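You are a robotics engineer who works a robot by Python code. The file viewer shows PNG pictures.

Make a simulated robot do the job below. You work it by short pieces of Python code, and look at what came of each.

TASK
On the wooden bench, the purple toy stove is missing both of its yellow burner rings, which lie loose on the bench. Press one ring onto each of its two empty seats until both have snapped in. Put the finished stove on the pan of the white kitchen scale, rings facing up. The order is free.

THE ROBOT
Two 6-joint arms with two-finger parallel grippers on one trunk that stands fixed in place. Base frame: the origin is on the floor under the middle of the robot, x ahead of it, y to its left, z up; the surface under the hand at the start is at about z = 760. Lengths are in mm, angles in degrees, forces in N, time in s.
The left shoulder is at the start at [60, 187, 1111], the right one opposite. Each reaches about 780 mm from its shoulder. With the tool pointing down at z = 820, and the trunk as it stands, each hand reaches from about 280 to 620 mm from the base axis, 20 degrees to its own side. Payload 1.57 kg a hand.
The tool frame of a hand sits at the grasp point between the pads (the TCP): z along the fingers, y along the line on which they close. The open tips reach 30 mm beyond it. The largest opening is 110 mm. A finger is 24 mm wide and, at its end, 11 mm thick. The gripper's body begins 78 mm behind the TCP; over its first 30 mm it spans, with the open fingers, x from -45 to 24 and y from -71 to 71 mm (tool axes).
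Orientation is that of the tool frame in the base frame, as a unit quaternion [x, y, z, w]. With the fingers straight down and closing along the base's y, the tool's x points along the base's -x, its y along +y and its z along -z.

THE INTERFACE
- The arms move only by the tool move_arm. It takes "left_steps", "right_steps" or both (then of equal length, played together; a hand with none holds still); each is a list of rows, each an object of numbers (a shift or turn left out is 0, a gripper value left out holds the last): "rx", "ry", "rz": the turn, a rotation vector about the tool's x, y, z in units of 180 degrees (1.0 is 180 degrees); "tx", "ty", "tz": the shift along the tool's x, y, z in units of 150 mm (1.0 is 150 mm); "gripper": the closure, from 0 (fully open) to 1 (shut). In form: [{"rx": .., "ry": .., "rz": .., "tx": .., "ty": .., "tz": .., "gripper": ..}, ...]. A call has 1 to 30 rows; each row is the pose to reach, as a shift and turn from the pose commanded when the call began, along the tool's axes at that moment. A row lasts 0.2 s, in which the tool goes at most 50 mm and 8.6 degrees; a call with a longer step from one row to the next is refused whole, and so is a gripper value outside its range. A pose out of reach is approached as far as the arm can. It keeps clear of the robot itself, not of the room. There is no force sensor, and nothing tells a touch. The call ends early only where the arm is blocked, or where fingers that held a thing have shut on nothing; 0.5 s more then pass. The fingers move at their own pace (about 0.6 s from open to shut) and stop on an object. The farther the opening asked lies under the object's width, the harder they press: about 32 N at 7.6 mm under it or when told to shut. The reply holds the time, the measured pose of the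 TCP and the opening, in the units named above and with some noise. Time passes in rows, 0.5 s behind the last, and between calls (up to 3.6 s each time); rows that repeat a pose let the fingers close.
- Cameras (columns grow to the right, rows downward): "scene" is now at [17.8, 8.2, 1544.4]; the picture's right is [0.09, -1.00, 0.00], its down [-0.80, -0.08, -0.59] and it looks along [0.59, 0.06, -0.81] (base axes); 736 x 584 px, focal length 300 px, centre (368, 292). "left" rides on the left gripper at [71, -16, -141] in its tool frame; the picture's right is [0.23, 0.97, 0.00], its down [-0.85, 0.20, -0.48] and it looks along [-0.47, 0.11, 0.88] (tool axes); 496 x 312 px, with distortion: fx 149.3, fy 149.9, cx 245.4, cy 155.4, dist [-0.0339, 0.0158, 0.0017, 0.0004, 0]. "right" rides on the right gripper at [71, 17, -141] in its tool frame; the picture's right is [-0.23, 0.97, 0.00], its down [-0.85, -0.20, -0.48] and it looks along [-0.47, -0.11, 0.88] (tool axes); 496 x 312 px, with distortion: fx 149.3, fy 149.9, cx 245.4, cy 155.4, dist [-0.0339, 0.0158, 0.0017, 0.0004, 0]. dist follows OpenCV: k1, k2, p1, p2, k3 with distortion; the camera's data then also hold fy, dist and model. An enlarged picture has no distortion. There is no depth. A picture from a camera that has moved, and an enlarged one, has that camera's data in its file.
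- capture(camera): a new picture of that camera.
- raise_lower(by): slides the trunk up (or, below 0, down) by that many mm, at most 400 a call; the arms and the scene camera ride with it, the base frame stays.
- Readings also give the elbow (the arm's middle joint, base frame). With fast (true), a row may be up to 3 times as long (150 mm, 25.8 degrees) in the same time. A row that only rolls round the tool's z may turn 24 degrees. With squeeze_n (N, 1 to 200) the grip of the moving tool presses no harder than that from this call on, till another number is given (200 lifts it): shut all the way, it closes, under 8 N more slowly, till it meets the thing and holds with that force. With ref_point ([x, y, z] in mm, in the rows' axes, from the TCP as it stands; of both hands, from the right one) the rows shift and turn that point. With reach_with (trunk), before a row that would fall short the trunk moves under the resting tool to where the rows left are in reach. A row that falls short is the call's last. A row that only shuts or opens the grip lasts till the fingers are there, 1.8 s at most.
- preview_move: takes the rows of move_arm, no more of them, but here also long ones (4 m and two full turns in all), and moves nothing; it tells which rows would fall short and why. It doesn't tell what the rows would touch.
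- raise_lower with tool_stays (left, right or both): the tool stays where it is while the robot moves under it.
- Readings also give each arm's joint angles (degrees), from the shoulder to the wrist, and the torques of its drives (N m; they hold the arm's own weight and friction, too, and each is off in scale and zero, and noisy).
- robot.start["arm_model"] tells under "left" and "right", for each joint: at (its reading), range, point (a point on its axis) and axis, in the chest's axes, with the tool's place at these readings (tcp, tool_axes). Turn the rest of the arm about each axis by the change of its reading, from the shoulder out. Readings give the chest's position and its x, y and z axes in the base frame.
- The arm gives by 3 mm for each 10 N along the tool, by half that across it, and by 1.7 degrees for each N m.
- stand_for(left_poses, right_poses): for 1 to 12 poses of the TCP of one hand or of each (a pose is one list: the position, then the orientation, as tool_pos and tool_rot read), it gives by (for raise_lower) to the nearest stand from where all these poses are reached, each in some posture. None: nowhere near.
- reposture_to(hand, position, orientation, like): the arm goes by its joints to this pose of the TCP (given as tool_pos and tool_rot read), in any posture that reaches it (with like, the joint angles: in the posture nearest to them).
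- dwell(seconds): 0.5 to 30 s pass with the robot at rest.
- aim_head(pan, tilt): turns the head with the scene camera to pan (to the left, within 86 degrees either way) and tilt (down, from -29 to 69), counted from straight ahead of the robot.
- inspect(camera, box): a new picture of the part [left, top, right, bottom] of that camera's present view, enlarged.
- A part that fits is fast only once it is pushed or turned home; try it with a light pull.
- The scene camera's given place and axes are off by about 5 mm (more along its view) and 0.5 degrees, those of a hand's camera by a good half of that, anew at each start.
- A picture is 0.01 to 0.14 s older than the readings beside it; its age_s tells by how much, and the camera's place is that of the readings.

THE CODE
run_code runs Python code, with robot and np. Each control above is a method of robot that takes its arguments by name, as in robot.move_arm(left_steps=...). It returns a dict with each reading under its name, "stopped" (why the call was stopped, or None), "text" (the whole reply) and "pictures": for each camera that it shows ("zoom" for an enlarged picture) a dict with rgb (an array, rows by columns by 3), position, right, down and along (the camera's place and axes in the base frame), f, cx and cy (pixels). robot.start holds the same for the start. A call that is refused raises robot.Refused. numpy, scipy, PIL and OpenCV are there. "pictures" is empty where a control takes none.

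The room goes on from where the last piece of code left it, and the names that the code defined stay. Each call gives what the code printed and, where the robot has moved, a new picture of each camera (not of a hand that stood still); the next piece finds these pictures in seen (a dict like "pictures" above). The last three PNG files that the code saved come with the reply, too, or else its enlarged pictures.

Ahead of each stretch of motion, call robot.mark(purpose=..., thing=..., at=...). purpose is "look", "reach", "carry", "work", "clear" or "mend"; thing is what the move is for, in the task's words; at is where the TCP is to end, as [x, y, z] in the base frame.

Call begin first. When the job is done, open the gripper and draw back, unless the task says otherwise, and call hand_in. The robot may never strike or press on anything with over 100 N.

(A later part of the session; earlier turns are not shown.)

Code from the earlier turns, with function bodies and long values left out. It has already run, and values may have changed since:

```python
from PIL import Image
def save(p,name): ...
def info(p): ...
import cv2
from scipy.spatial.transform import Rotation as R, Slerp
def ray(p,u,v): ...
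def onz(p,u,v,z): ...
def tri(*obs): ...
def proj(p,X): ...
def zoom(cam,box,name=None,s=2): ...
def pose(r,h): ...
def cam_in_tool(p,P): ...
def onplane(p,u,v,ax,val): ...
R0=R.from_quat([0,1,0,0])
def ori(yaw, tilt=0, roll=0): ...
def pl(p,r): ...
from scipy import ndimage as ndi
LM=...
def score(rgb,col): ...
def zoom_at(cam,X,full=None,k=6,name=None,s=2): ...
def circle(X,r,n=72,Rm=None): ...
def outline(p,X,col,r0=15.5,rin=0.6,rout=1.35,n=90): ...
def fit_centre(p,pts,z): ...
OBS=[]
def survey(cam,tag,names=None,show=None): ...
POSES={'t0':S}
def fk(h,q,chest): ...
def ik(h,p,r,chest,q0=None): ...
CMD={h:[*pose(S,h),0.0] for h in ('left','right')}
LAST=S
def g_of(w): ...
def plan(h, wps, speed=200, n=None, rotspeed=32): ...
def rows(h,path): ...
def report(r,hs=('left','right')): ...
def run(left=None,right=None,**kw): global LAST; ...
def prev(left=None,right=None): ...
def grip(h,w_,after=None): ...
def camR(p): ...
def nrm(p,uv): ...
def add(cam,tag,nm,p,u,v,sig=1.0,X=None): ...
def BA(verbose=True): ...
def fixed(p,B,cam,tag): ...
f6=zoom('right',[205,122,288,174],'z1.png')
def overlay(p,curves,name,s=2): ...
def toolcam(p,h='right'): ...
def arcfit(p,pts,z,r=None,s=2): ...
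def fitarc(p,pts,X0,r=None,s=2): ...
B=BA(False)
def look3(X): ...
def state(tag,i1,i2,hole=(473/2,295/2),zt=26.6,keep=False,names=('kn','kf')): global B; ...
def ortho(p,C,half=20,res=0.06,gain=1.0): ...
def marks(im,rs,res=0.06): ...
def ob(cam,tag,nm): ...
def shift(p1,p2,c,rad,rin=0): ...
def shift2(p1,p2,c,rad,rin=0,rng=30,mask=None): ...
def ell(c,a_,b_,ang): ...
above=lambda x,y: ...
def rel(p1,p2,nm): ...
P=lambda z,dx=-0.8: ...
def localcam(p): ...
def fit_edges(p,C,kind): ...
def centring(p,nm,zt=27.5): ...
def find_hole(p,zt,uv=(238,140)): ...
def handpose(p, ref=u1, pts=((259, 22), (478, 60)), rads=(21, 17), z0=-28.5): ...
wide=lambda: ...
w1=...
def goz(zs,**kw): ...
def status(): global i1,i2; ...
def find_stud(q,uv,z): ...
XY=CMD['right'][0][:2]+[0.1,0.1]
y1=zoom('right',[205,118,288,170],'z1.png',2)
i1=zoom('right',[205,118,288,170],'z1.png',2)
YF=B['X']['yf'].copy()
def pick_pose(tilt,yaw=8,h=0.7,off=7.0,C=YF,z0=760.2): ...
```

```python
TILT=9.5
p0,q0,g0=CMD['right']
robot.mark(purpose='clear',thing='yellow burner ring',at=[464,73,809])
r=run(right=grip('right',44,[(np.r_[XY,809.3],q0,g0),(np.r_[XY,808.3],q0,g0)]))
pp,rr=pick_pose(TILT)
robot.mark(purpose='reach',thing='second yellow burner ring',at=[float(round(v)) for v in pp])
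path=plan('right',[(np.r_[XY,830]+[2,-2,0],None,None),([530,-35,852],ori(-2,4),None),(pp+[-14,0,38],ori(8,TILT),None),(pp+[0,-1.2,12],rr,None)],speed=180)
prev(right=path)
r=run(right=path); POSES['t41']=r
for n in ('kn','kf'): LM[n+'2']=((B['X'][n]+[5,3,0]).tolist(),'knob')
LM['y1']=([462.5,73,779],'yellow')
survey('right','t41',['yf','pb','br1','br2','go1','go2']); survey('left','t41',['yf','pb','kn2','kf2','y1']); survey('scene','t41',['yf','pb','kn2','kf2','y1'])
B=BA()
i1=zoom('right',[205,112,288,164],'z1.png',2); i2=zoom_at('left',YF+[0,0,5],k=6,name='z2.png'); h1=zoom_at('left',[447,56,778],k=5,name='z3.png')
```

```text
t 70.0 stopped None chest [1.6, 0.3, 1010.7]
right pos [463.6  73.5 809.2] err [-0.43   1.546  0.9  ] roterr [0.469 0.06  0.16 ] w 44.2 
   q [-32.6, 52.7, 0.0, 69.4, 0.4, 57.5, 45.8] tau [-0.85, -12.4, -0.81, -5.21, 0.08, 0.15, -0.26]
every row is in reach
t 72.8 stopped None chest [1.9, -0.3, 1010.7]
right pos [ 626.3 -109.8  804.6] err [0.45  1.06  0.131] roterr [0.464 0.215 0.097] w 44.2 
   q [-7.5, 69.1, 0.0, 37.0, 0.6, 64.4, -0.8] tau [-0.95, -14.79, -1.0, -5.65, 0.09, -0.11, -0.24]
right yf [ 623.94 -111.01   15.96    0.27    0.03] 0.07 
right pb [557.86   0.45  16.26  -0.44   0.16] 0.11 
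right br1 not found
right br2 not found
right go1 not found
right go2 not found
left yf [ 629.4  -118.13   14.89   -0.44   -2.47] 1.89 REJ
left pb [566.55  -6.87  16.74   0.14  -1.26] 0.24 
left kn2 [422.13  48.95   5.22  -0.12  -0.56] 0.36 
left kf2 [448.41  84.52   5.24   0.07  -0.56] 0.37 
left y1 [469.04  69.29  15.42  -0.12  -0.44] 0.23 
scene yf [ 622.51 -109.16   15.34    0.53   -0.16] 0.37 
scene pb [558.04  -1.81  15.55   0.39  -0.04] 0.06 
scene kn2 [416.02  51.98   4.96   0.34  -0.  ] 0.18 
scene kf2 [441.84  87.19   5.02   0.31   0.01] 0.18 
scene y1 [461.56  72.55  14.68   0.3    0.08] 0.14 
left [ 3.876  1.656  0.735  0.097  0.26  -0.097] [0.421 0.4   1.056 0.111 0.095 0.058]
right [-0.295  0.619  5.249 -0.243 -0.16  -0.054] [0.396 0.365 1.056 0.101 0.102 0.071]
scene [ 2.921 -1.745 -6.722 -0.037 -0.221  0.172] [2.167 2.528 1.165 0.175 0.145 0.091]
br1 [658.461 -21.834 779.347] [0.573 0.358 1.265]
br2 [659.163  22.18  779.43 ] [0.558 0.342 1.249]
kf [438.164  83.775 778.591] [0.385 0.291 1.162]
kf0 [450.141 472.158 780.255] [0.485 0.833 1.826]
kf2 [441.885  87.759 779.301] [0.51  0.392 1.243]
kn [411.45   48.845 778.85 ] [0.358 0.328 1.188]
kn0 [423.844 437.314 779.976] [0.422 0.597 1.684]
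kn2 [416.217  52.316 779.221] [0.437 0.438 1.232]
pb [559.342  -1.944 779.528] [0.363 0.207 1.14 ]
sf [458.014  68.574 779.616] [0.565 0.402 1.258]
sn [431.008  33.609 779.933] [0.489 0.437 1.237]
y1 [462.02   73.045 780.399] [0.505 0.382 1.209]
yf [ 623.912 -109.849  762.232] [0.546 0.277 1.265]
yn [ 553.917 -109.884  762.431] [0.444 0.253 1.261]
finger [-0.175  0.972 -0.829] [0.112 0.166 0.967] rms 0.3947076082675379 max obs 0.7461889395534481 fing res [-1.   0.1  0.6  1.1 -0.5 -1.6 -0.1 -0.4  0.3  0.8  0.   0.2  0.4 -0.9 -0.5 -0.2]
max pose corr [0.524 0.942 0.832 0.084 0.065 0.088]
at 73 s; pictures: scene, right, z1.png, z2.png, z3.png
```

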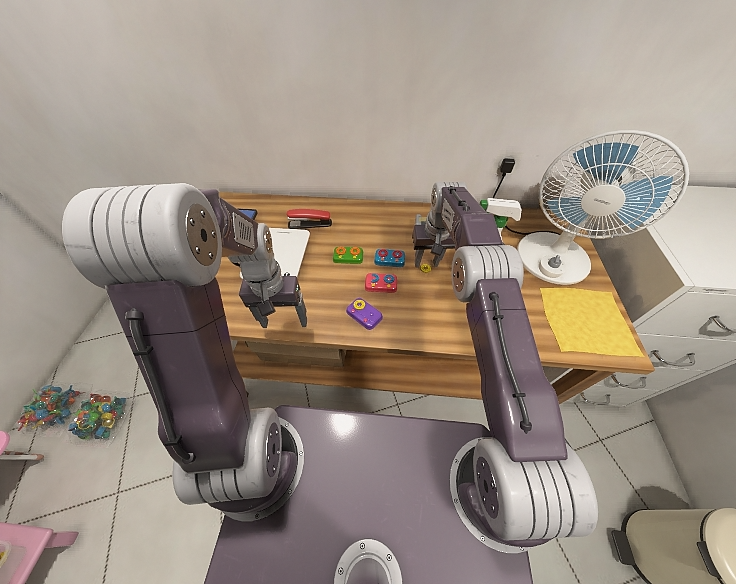

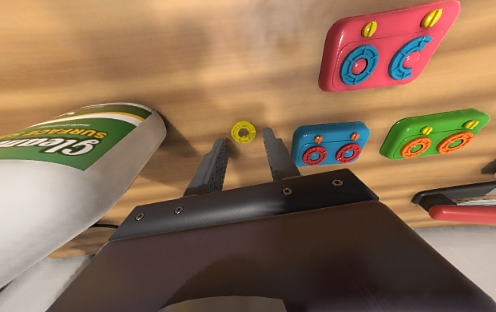

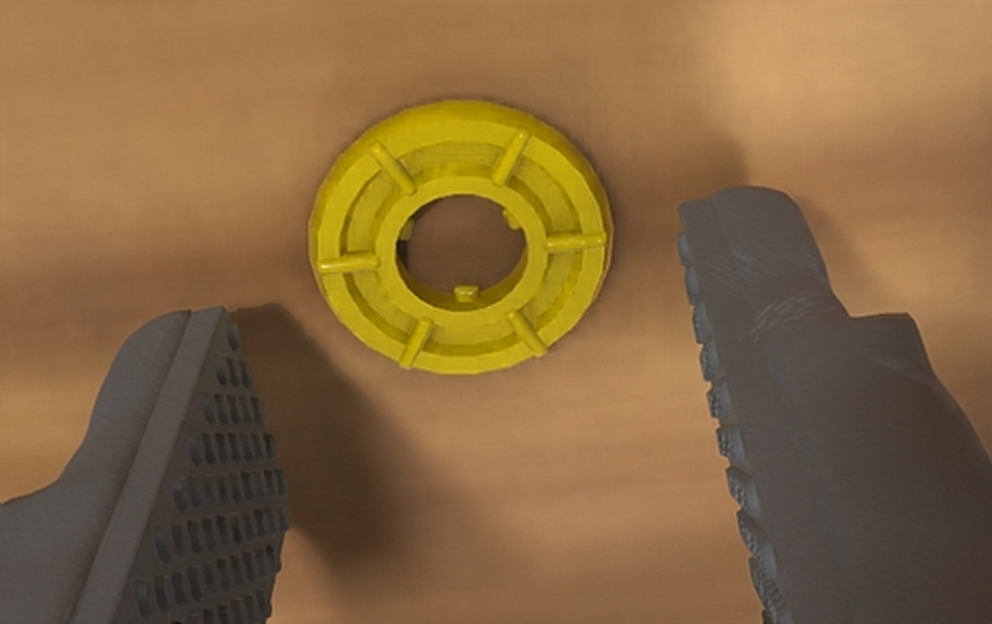

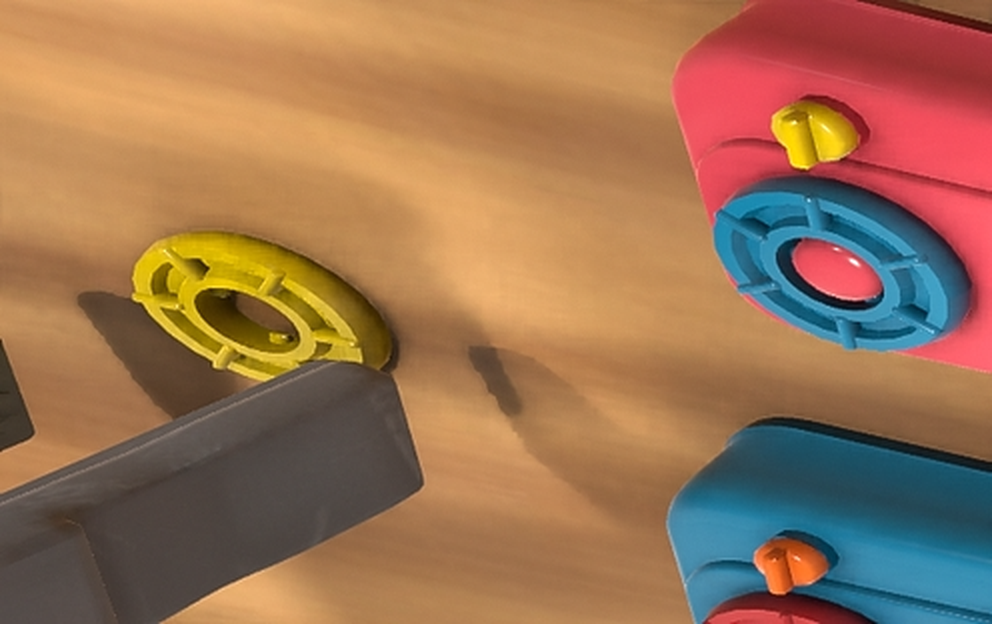

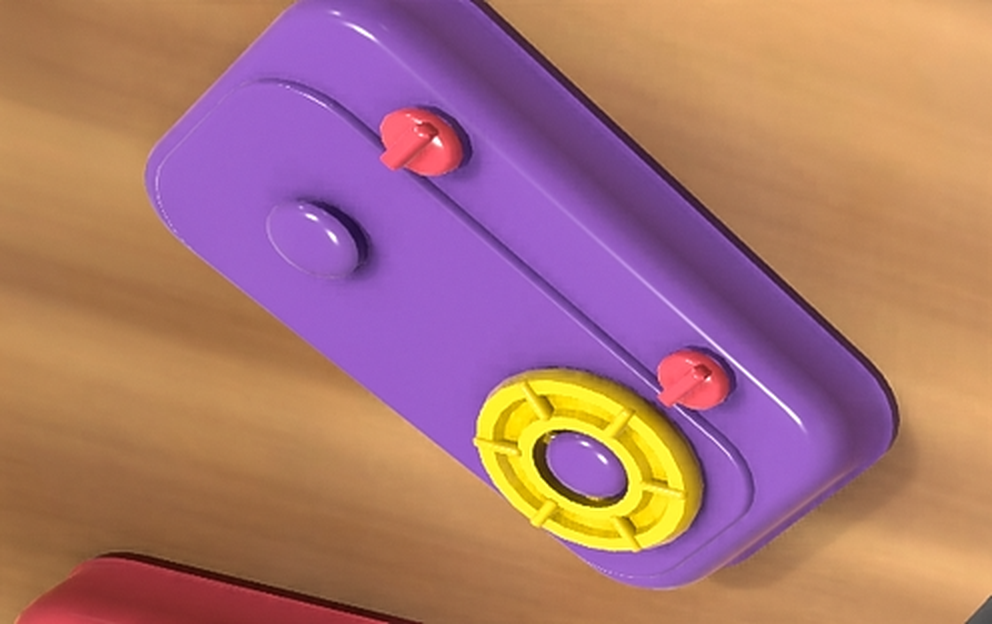

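```python
from scipy.optimize import minimize
def ring_match(pref,Cref,p,C,th0=0,rmax=14.3):
    res=0.1
    def feat(p,C):
        im=ortho(p,C,19,res).astype(np.float32); g=np.log(im[...,1]+8); return cv2.GaussianBlur(g,(0,0),1.5)-cv2.GaussianBlur(g,(0,0),6)
    A_,B_=feat(pref,Cref),feat(p,C); n=A_.shape[0]; yy,xx=np.mgrid[:n,:n]-n/2; m=(np.hypot(xx,yy)*res>7.3)&(np.hypot(xx,yy)*res<rmax)
    A_,B_=np.abs(A_),np.abs(B_); T=A_[m]-A_[m].mean()
    def f(x):
        c,s=np.cos(x[2]/100),np.sin(x[2]/100); k=1+x[3]/100
        S_=ndi.map_coordinates(B_,[n/2+k*(s*xx[m]+c*yy[m])-x[0],n/2+k*(c*xx[m]-s*yy[m])-x[1]],order=1); S_=S_-S_.mean()
        return -(S_@T)/np.sqrt((S_@S_)*(T@T))
    s=min((minimize(f,[0,0,t,0],method='Nelder-Mead',options=dict(initial_simplex=np.array([0,0,t,0])+np.vstack([np.zeros(4),np.eye(4)]))) for t in (th0-8,th0,th0+8)),key=lambda s:s.fun)
    return s.x*[res,res,0.573,1],-s.fun
a5=fixed(f6,B,'right','t5'); t5_,r5_=B['tool']['right','t5']; zt=B['X']['yn'][2]+1.9
C5=onz(a5,481/2,243/2,zt); a=fixed(i1,B,'right','t41'); C=onz(a,461/2,251/2,zt)
print(C5,t5_,C,ring_match(a5,C5,a,C), fit_edges(a5,C5,'y')[0], fit_edges(a,C,'y')[0])
t,rr_=B['tool']['right','t41']; print('tool',t,'cam height',a['position'][2]-zt,a5['position'][2]-zt)
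for sy in (-1,1): print('low corner',t+rr_.apply([12,sy*22,30]),'t5',t5_+r5_.apply([12,sy*22,30]))
print('grip point',t+rr_.apply([7,0,30]),'ring',C)
b=fixed(i2,B,'left','t41'); print('hole',tri((a,461/2,251/2),(b,247/2,321/2)),'tip',tri((a,679/2,205/2),(b,310/2,361/2)))
```

```text
[ 554.036 -109.609  764.331] [ 554.907 -110.498  790.927] [ 623.737 -109.755  764.331] (array([ 0.313,  0.084, -0.091,  0.501]), np.float64(0.7890841960906982)) [-0.059 -0.146  6.868] [ 0.257 -0.041  6.885]
tool [ 626.027 -110.174  803.768] cam height 161.99888641910525 162.0323699557391
low corner [ 622.228 -132.702  772.05 ] t5 [ 541.163 -131.427  760.909]
low corner [615.986 -89.148 772.382] t5 [544.977 -87.593 760.848]
grip point [ 623.991 -110.231  773.03 ] ring [ 623.737 -109.755  764.331]
hole (array([ 624.2, -109.6,  764. ]), [0.26, 0.26]) tip (array([615.7, -88.1, 773.9]), [0.1, 0.1])
at 73 s; pictures: none, as the robot has not moved
```

```python
p0,q0,g0=CMD['right']
r=run(right=plan('right',[(p0+[0,0.3,-11.5],None,None)],n=3)); POSES['t42']=r
survey('right','t42',['yf','pb']); survey('left','t42',['pb','kn2','kf2','y1'])
B=BA(False)
e1=zoom('right',[205,112,288,164],'z1.png',2); e2=zoom_at('left',YF+[0,0,5],k=6,name='z2.png'); e3=zoom_at('scene',YF+[0,0,5],k=12,name='z3.png',s=1)
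a5=fixed(f6,B,'right','t5'); zt=B['X']['yn'][2]+1.9; C5=onz(a5,481/2,243/2,zt)
a=fixed(e1,B,'right','t42'); C=np.r_[B['X']['yf'][:2],zt]; print(ring_match(a5,C5,a,C),fit_edges(a,C,'y')[0])
t,rr_=B['tool']['right','t42']
for sy in (-1,1): print('low corner',t+rr_.apply([12,sy*22,30]))
print('grip point',t+rr_.apply([7,0,30]),'ring',C)
```

```text
t 74.1 stopped None chest [2.0, -0.3, 1010.7]
right pos [ 627.1 -109.7  792.8] err [ 1.25   0.86  -0.169] roterr [0.578 0.223 0.107] w 44.2 
   q [-7.6, 70.2, 0.0, 37.3, 0.6, 63.0, -0.7] tau [-0.77, -14.58, -1.04, -5.76, 0.11, 0.0, -0.28]
right yf [ 625.4  -111.23   16.09    0.37    0.03] 0.08 
right pb [558.83   1.33  16.46  -0.48   0.18] 0.12 
left pb [566.58  -6.86  16.74   0.15  -1.26] 0.24 
left kn2 [422.14  48.94   5.24  -0.12  -0.56] 0.36 
left kf2 [448.41  84.53   5.23   0.07  -0.55] 0.36 
left y1 [468.98  69.35  15.41  -0.12  -0.46] 0.23 
(array([ 0.06 ,  0.182, -0.059,  0.261]), np.float64(0.7756112813949585)) [0.008 0.063 6.884]
low corner [ 622.806 -131.951  760.839]
low corner [616.542 -88.402 761.285]
grip point [ 624.558 -109.483  761.876] ring [ 624.055 -109.929  764.556]
at 74 s; pictures: scene, right, z1.png, z2.png, z3.png
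```

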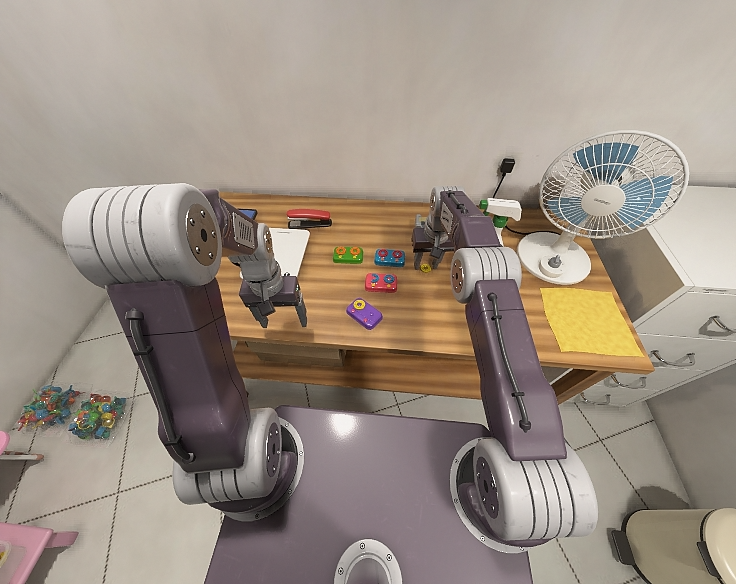

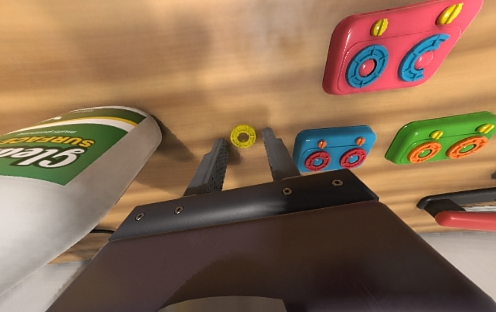

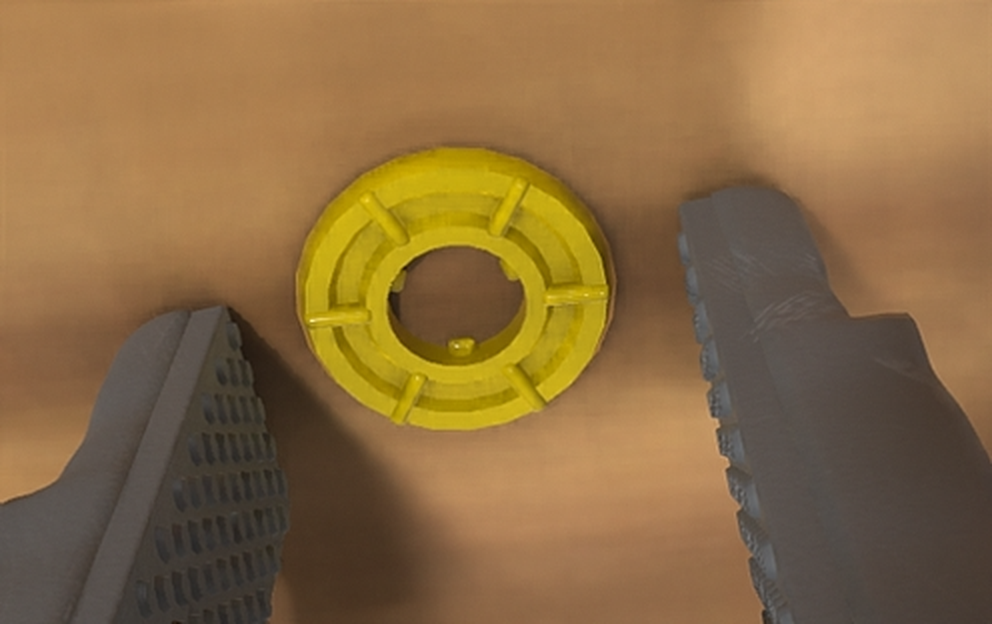

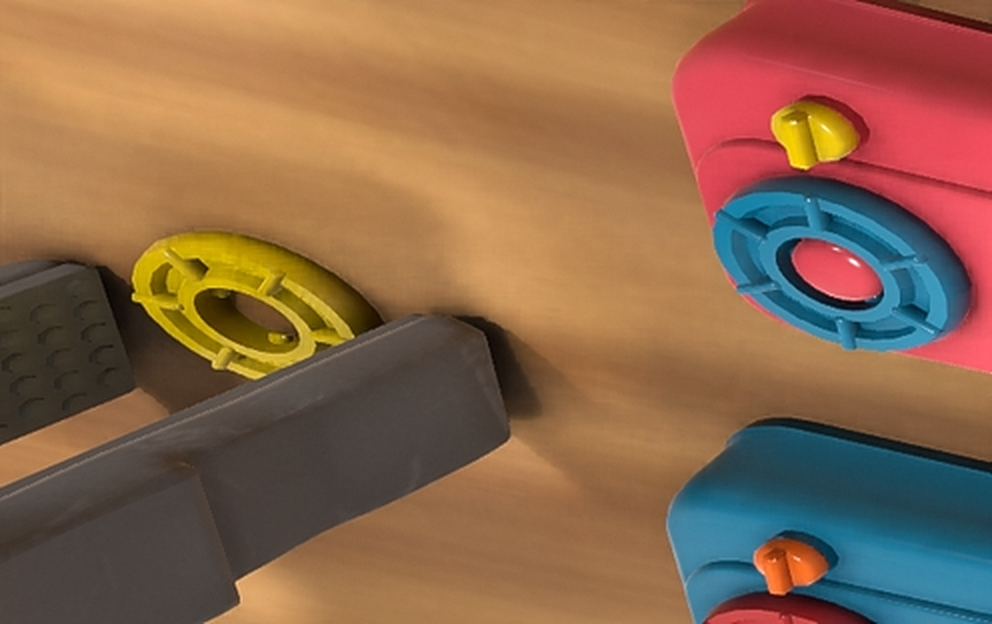

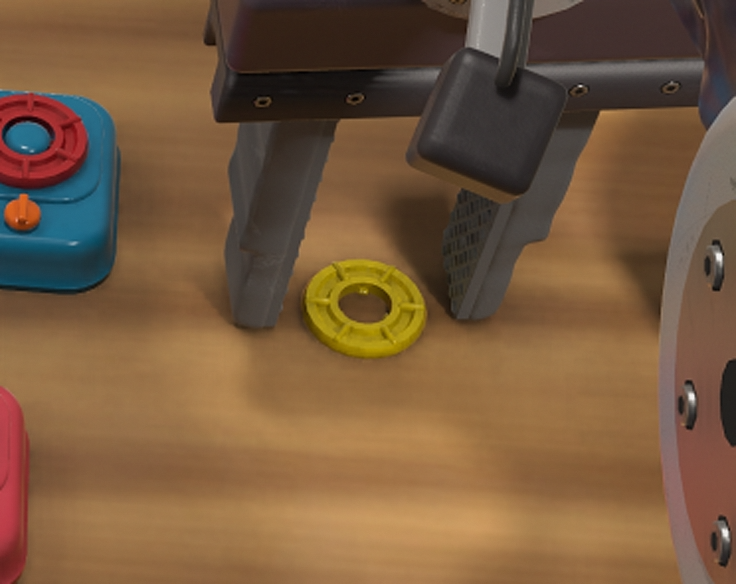

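```python
b=fixed(e2,B,'left','t42')
H=tri((a,457/2,305/2),(b,247/2,321/2)); T1=tri((a,679/2,205/2),(b,415/2,315/2)); T2=tri((a,224/2,306/2),(b,95/2,264/2)); print(H,T1,T2)
gap=(T1[0][2]+T2[0][2])/2-H[0][2]; print('pad corner below ring top',gap,'(first pick -3.0)')
if gap<-2.3:
    r=run(right=grip('right',22),squeeze_n=10); POSES['t43']=r
    g1=zoom('right',[205,112,288,164],'z1.png',2); g2=zoom_at('left',YF+[0,0,5],k=6,name='z2.png')
    print(shift2(e1,g1,(228,150),62,36,rng=10))
```

```text
(array([ 624.3, -109.7,  764.2]), [0.17, 0.17]) (array([616.8, -87.2, 762. ]), [0.17, 0.17]) (array([ 623.4, -133.1,  761.2]), [0.06, 0.06])
pad corner below ring top -2.6000000000000227 (first pick -3.0)
t 75.5 stopped None chest [1.7, -0.3, 1010.7]
right pos [ 625.7 -108.7  793.1] err [-0.15   1.86   0.131] roterr [ 0.356 -0.021  0.2  ] w 30.0 
   q [-7.7, 69.7, 0.0, 38.2, 0.5, 62.4, -0.6] tau [-0.95, -12.99, -0.93, -5.64, 0.18, 0.0, -0.27]
(array([3.337, 4.603]), np.float64(0.5731461048126221))
at 76 s; pictures: scene, right, z1.png, z2.png
```

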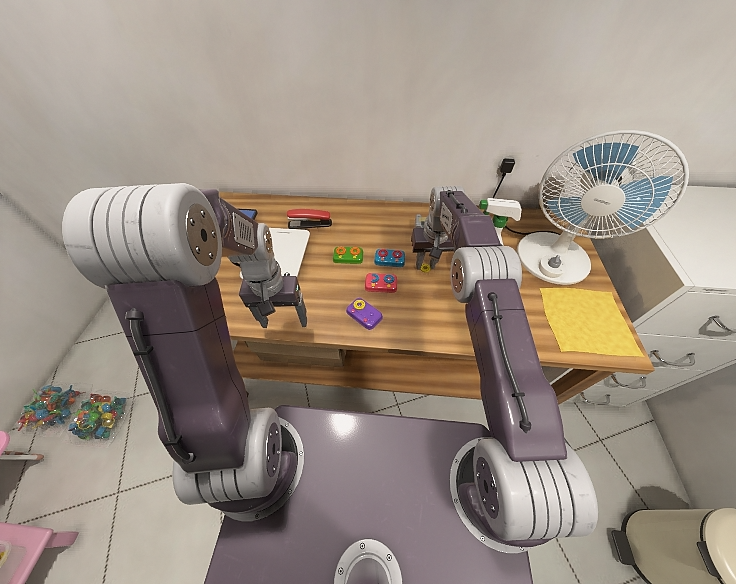

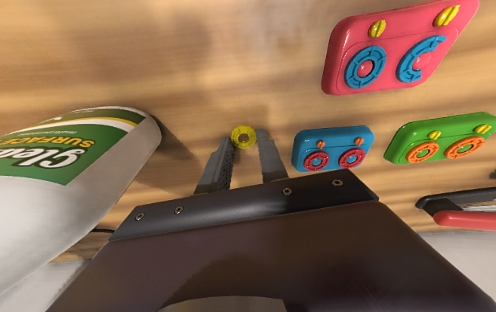

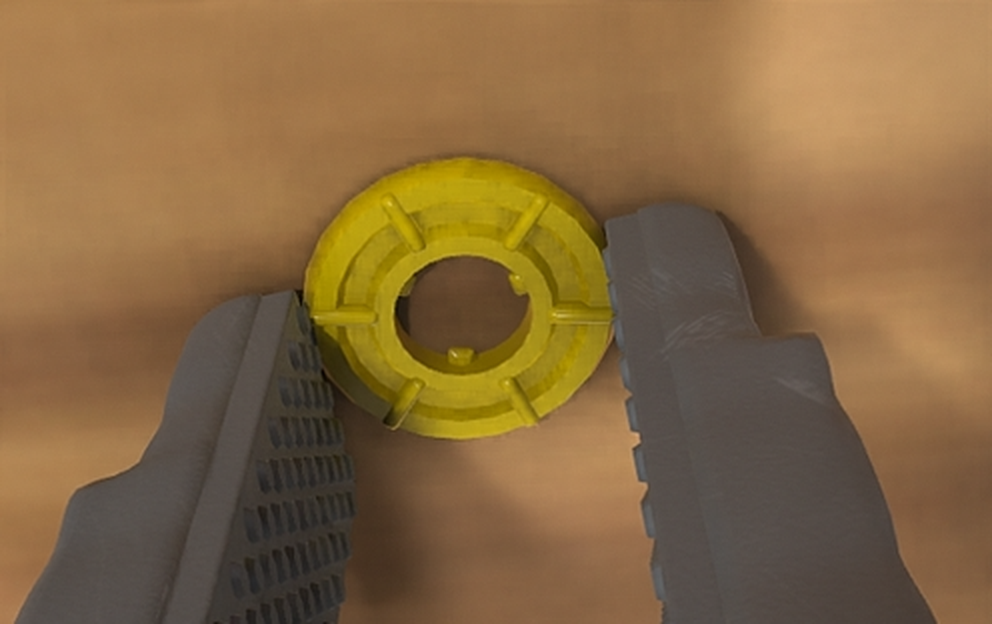

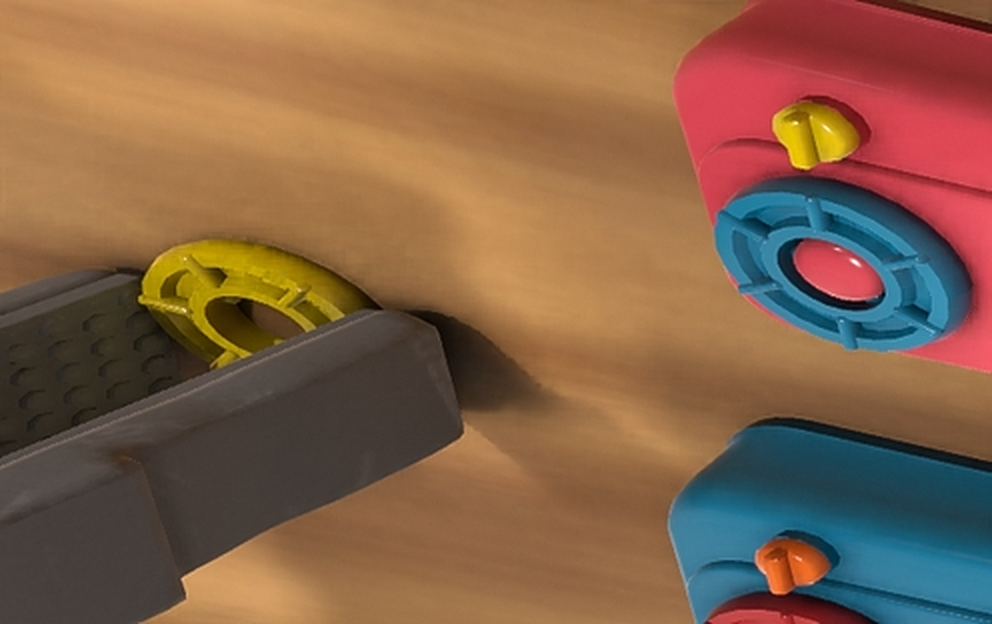

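```python
survey('right','t43',['pb']); survey('left','t43',['pb','kn2','kf2','y1'])
add('left','t41','sn2',h1,314/2,238/2,1.0,X=[436,37,780])
B=BA(False)
ae,be=fixed(e1,B,'right','t42'),fixed(e2,B,'left','t42'); ag,bg=fixed(g1,B,'right','t43'),fixed(g2,B,'left','t43')
for nm,e_,g_ in [('UL in',(402,239,200,272),(416,245,217,278)),('L out',(309,320,136,297),(315,316,141,299)),('UR out',(523,184,278,276),(541,200,300,290)),('LL out',(396,421,218,366),(389,425,213,366))]:
    e_=np.array(e_)/2; g_=np.array(g_)/2
    print(nm,tri((ae,*e_[:2]),(be,*e_[2:])),tri((ag,*g_[:2]),(bg,*g_[2:])))
print('pad',tri((ag,606/2,221/2),(bg,366/2,310/2)))
t,rr_=B['tool']['right','t43']; zt=B['X']['yn'][2]+1.9; C=onz(ag,463/2,316/2,zt+0.4); ring2T=rr_.inv().apply(C-t); print('ring top in tool',ring2T,B['X']['sn2'],B['X']['y1'])
```

```text
right pb [557.39   2.2   16.43  -0.44   0.19] 0.74 REJ
left pb [566.44  -6.74  16.73   0.14  -1.27] 0.23 
left kn2 [422.09  49.03   5.25  -0.12  -0.56] 0.36 
left kf2 [448.34  84.63   5.23   0.06  -0.55] 0.37 
left y1 [468.9   69.44  15.42  -0.12  -0.47] 0.23 
Traceback (most recent call last):
  File "code64", line 5, in <module>
    ae,be=fixed(e1,B,'right','t42'),fixed(e2,B,'left','t42'); ag,bg=fixed(g1,B,'right','t43'),fixed(g2,B,'left','t43')
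                                                                    ~~~~~^^^^^^^^^^^^^^^^^^^^
  File "code13", line 53, in fixed
    t,M=B['cams'][cam,tag]; q=dict(p); q.update(position=t,right=M[:,0],down=M[:,1],along=M[:,2]); return q
        ~~~~~~~~~^^^^^^^^^
KeyError: ('right', 't43')
at 76 s; pictures: 502_zoom.png, 503_zoom.png, 504_zoom.png
```

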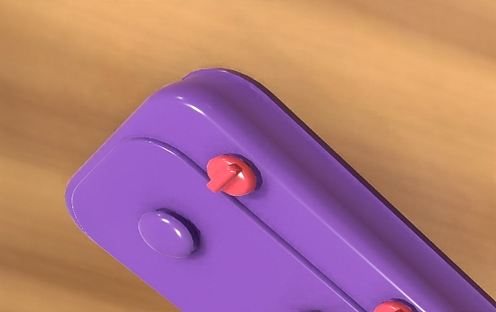

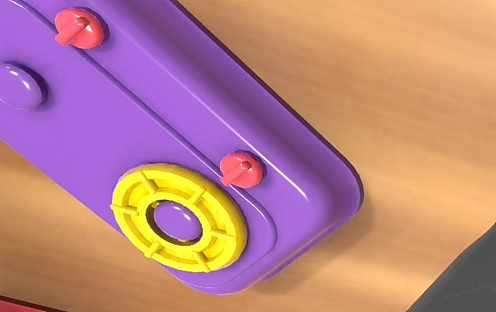

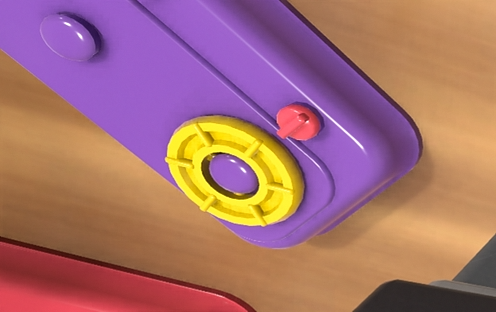

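```python
full=robot.capture(camera='right')['pictures']['right']
o=next(o for o in OBS if (o['cam'],o['tag'],o['nm'])==('right','t42','pb'))
pnew=zoom_at('right',B['X']['pb'],full); s,n=shift2(o['p'],pnew,o['uv'],110,rng=24); print(s,n)
add('right','t43','pb',pnew,*(o['uv']+s+[pnew['cx']-o['p']['cx'],pnew['cy']-o['p']['cy']]),0.5)
add('right','t43','pad43',g1,606/2,221/2,1.0,X=[617,-94,762]); add('left','t43','pad43',g2,366/2,310/2,1.0)
B=BA(False)
ae,be=fixed(e1,B,'right','t42'),fixed(e2,B,'left','t42'); ag,bg=fixed(g1,B,'right','t43'),fixed(g2,B,'left','t43')
for nm,e_,g_ in [('UL in',(402,239,200,272),(416,245,217,278)),('L out',(309,320,136,297),(315,316,141,299)),('UR out',(523,184,278,276),(541,200,300,290)),('LL out',(396,421,218,366),(389,425,213,366))]:
    e_=np.array(e_)/2; g_=np.array(g_)/2
    print(nm,tri((ae,*e_[:2]),(be,*e_[2:])),tri((ag,*g_[:2]),(bg,*g_[2:])))
print('pad',tri((ag,606/2,221/2),(bg,366/2,310/2)))
t,rr_=B['tool']['right','t43']; zt=B['X']['yn'][2]+1.9; C=onz(ag,463/2,316/2,zt+0.4); ring2T=rr_.inv().apply(C-t)
SN=onz(fixed(h1,B,'left','t41'),314/2,238/2,B['X']['sn'][2]); print('ring top in tool',ring2T,SN,B['X']['y1'],B['X']['kn2'],B['X']['kf2'])
Image.fromarray(np.hstack([ortho(ae,onz(ae,457/2,305/2,zt),20,0.07),ortho(ag,C,20,0.07)])).save('z1.png')
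```

```text
[-10.931   4.758] 0.9064306616783142
UL in (array([ 616.4, -114.5,  763.3]), [0.22, 0.22]) (array([ 616.8, -112.3,  763.6]), [0.39, 0.39])
L out (array([ 624.3, -124.5,  764. ]), [0.14, 0.14]) (array([ 623.3, -122.8,  765. ]), [0.08, 0.08])
UR out (array([ 611.8, -102.3,  763.9]), [0.11, 0.11]) (array([613.4, -99.6, 764.4]), [0.16, 0.16])
LL out (array([ 637.5, -117.4,  763.8]), [0.1, 0.1]) (array([ 637. , -117.2,  764.8]), [0.24, 0.24])
pad (array([617.2, -93.4, 762.7]), [0.11, 0.11])
ring top in tool [ 5.626  0.083 28.141] [436.388  37.468 779.981] [462.098  73.024 780.29 ] [416.253  52.282 779.105] [441.918  87.741 779.181]
at 76 s; pictures: z1.png
```

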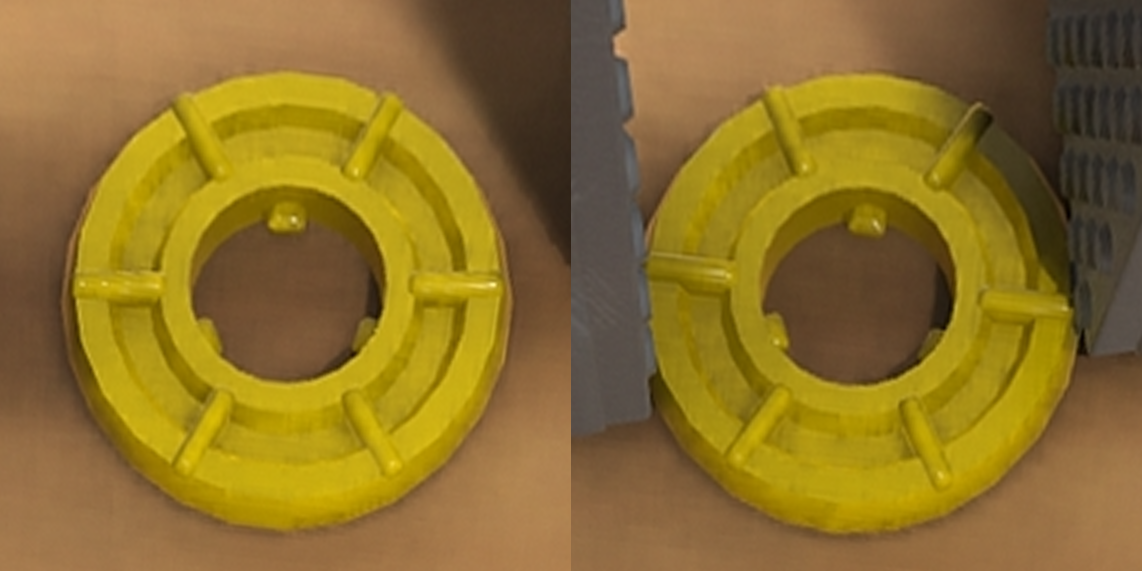

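```python
p0,q0,g0=CMD['right']; rot=ori(18,TILT)
tgt=np.r_[SN[:2],781.3+6.5]-rot.apply(ring2T)+[0.3,-1.6,0]; print(tgt)
robot.mark(purpose='carry',thing='second yellow burner ring',at=[float(round(v)) for v in tgt])
path=plan('right',[(p0+[-5,-0.5,22],None,None),([540,-85,843],ori(11,TILT),None),([tgt[0]+8,tgt[1]-14,840],rot,None),(tgt+[0,0,9],None,None),(tgt,None,None)],speed=150)
prev(right=path)
r=run(right=path,squeeze_n=22); POSES['t44']=r
i1=zoom('right',[205,112,288,164],'z1.png',2); i2=zoom_at('left',SN+[0,0,5],k=6,name='z2.png'); i3=zoom_at('scene',SN+[0,0,5],k=12,name='z3.png',s=1)
print(shift2(g1,i1,(231,155),62,36,rng=8))
```

```text
[437.574  36.068 816.483]
every row is in reach
t 78.2 stopped None chest [1.5, 0.1, 1010.7]
right pos [437.1  36.8 817.2] err [-0.474  0.732  0.717] roterr [ 0.469  0.047 -0.058] w 29.3 
   q [-31.8, 37.6, 0.0, 99.0, -3.4, 33.9, 16.5] tau [-0.64, -11.0, -0.96, -4.9, 0.11, -0.06, -0.28]
(array([-0.045,  0.067]), np.float64(0.912987470626831))
at 78 s; pictures: scene, right, z1.png, z2.png, z3.png
```

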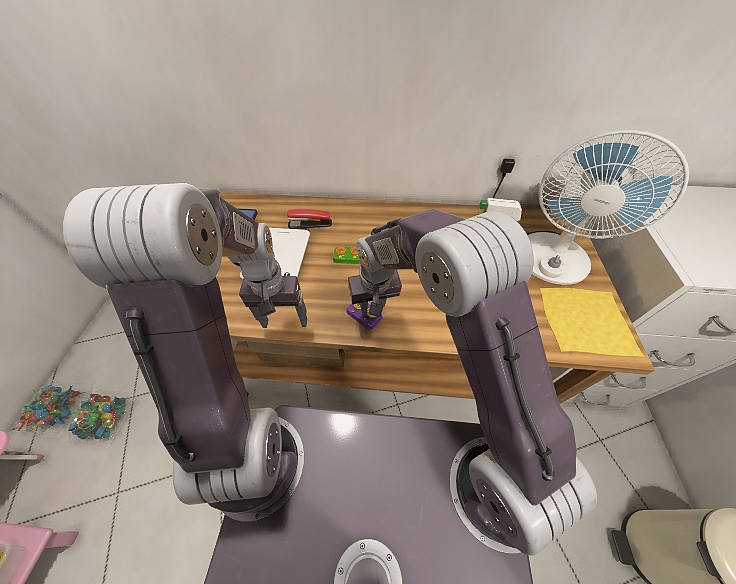

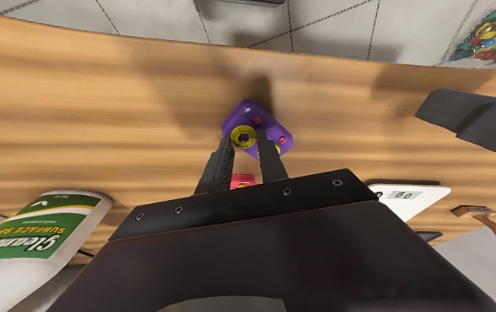

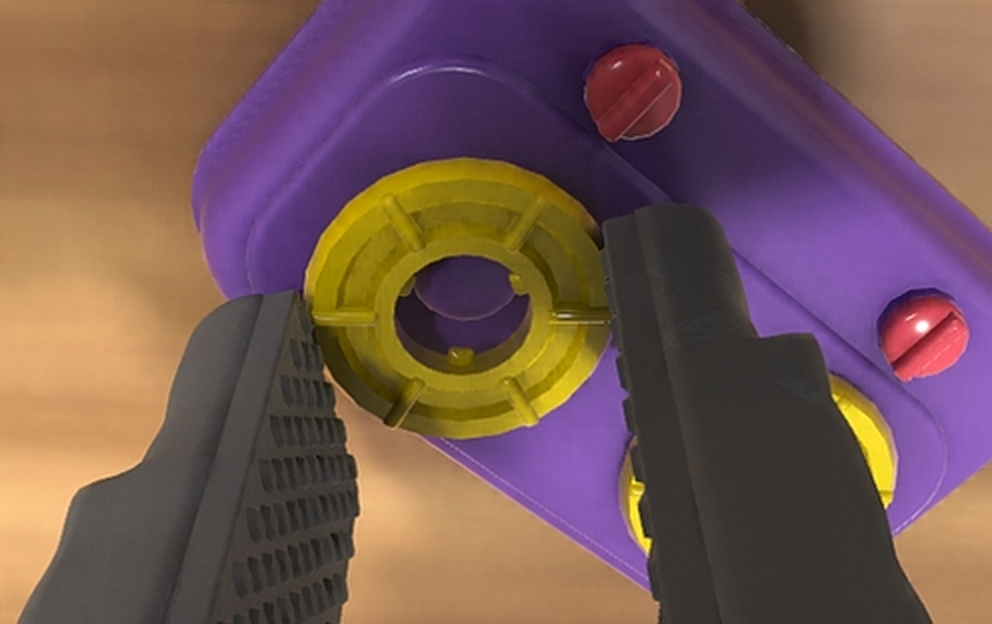

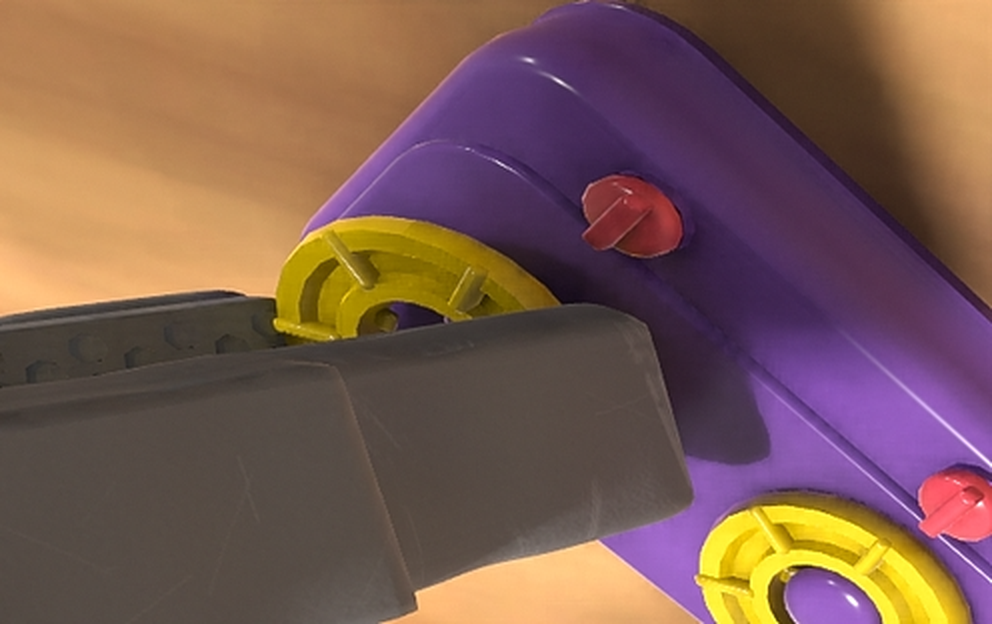

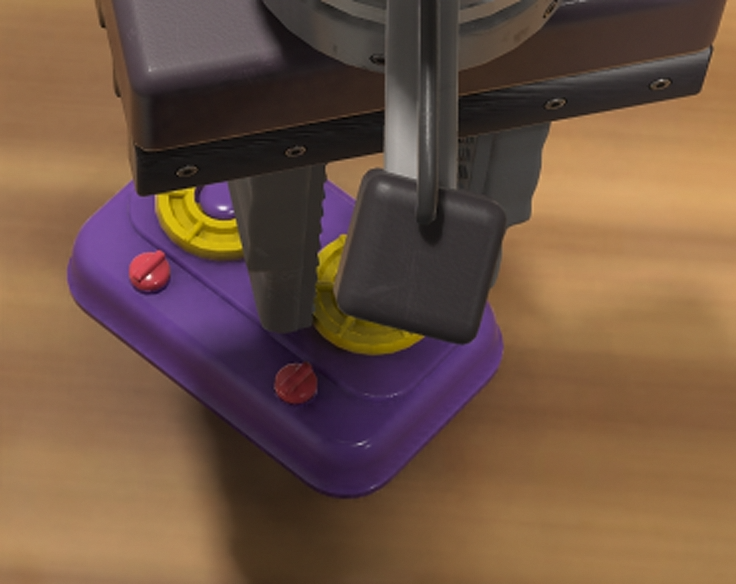

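```python
for n in ('kn2','kf2','y1'): LM[n]=(B['X'][n].tolist(),LM[n][1])
survey('right','t44',['kn2','kf2']); survey('left','t44',['pb','kn2','kf2','y1']); survey('scene','t44',['kn2','kf2'])
B=BA(False)
a=fixed(i1,B,'right','t44'); b=fixed(i2,B,'left','t44'); t,rr_=B['tool']['right','t44']; C=t+rr_.apply(ring2T)
zs=B['X']['sn'][2]; SN=onz(fixed(h1,B,'left','t41'),314/2,238/2,zs)
print('ring top',C,'stud (left cam)',SN,'stud (arc)',fitarc(a,[(416,290),(430,309),(465,320),(495,313),(514,297)],SN,5.9))
print('rib',tri((a,416/2,245/2),(b,367/2,281/2)),tri((a,541/2,200/2),(b,476/2,272/2)),tri((a,315/2,317/2),(b,278/2,324/2)),'pad',tri((a,603/2,221/2),(b,562/2,304/2)))
cv=[(circle(SN,6,24),(0,255,0)),(circle(C,6.85,24),(255,0,0)),(circle([C[0],C[1],zs],6,24),(255,255,255))]
overlay(a,cv,'z1.png',3); overlay(b,cv,'z2.png')
```

```text
right kn2 [415.01  53.05   5.04   0.13   0.04] 0.15 
right kf2 [441.59  89.48   5.07   0.2    0.23] 0.17 
left pb [566.37  -7.09  16.8    0.28  -1.22] 0.22 
left kn2 [421.55  49.67   5.36  -0.11  -0.52] 0.39 
left kf2 [447.52  85.19   5.23   0.08  -0.58] 0.37 
left y1 [468.07  70.22  15.29  -0.23  -0.42] 0.47 REJ
scene kn2 [415.45  52.01   5.16   0.25  -0.06] 0.11 
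scene kf2 [441.04  86.93   4.98   0.35   0.05] 0.2 
ring top [436.614  36.998 788.528] stud (left cam) [436.378  37.436 779.657] stud (arc) (array([436.507,  37.744,   6.   ]), array([-0.12,  0.08,  0.03, -0.01, -0.07]))
rib (array([428.9,  31.8, 788.4]), [0.02, 0.02]) (array([423.4,  43.4, 788.4]), [0.07, 0.07]) (array([437.3,  22.4, 789.1]), [0.12, 0.12]) pad (array([426.1,  49.9, 786.2]), [0.28, 0.28])
at 78 s; pictures: z1.png, z2.png
```

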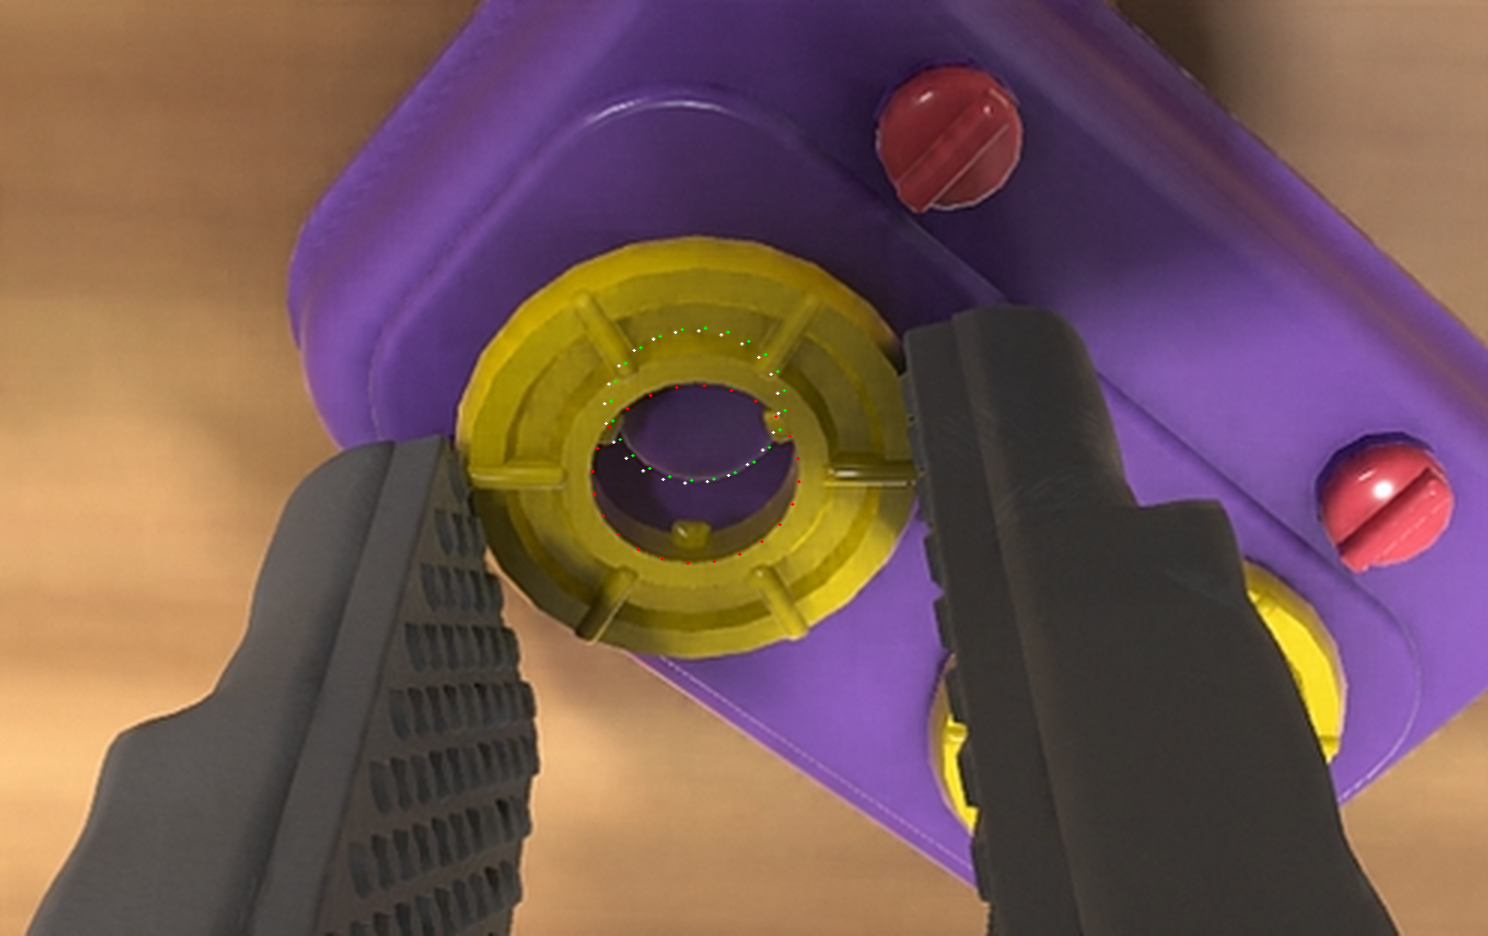

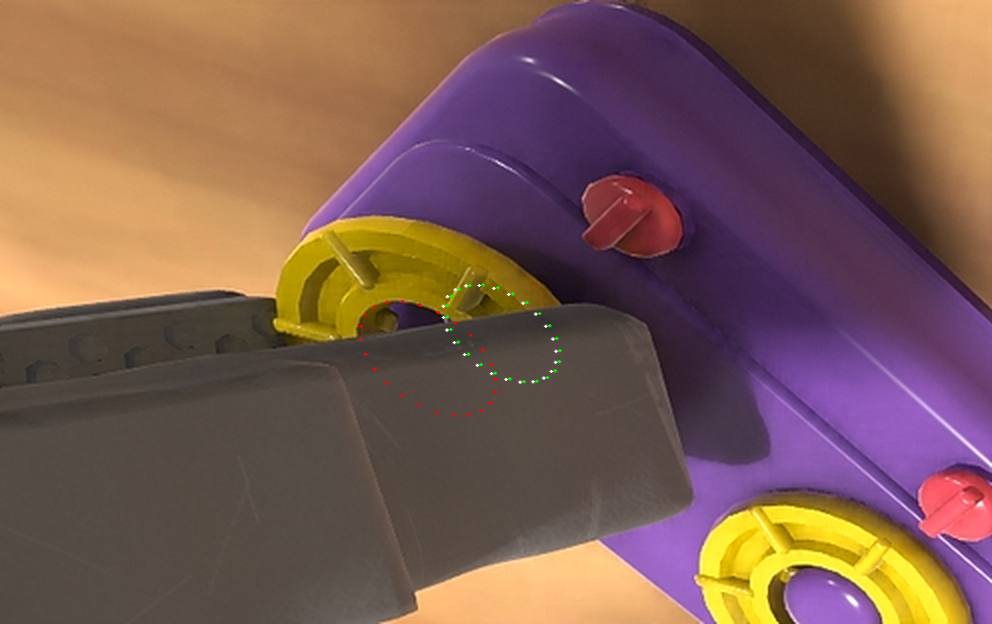

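```python
XY=CMD['right'][0][:2]+[-0.15,0.45]
robot.mark(purpose='work',thing='second yellow burner ring',at=[437,37,810])
r=goz((814,812,810.2,808.3,806.2,804.3,802.8,802.8)); POSES['t45']=r
def centring2(p):
    q=localcam(p); Rt=R.from_euler('y',-TILT,degrees=True)
    for k in ('position','right','down','along'): q[k]=Rt.apply(q[k])
    C=Rt.apply(R0.apply(ring2T)); h,s,sl,vis=fit_edges(q,C,'y'); o=s-h[:2]; print('hole',h,'ring-stud',-(o-1.45*sl))
y1=zoom('right',[205,112,288,164],'z1.png',2); y2=zoom_at('left',SN+[0,0,5],k=6,name='z2.png'); centring2(y1)
print(shift2(g1,y1,(231,155),62,36,rng=8))
```

```text
t 79.9 stopped None chest [0.3, 1.1, 1011.5]
right pos [436.5  38.  809.9] err [-0.924  1.482  7.1  ] roterr [ 0.54  -0.404 -0.064] w 29.2 
   q [-31.8, 38.8, 0.0, 99.3, -3.4, 32.3, 16.6] tau [-1.13, -4.05, -0.91, -1.53, 0.22, 0.32, -0.28]
hole [-0.096 -0.046  6.867] ring-stud [0.053 0.052]
(array([0.042, 0.207]), np.float64(0.8912025690078735))
at 80 s; pictures: scene, right, z1.png, z2.png
```

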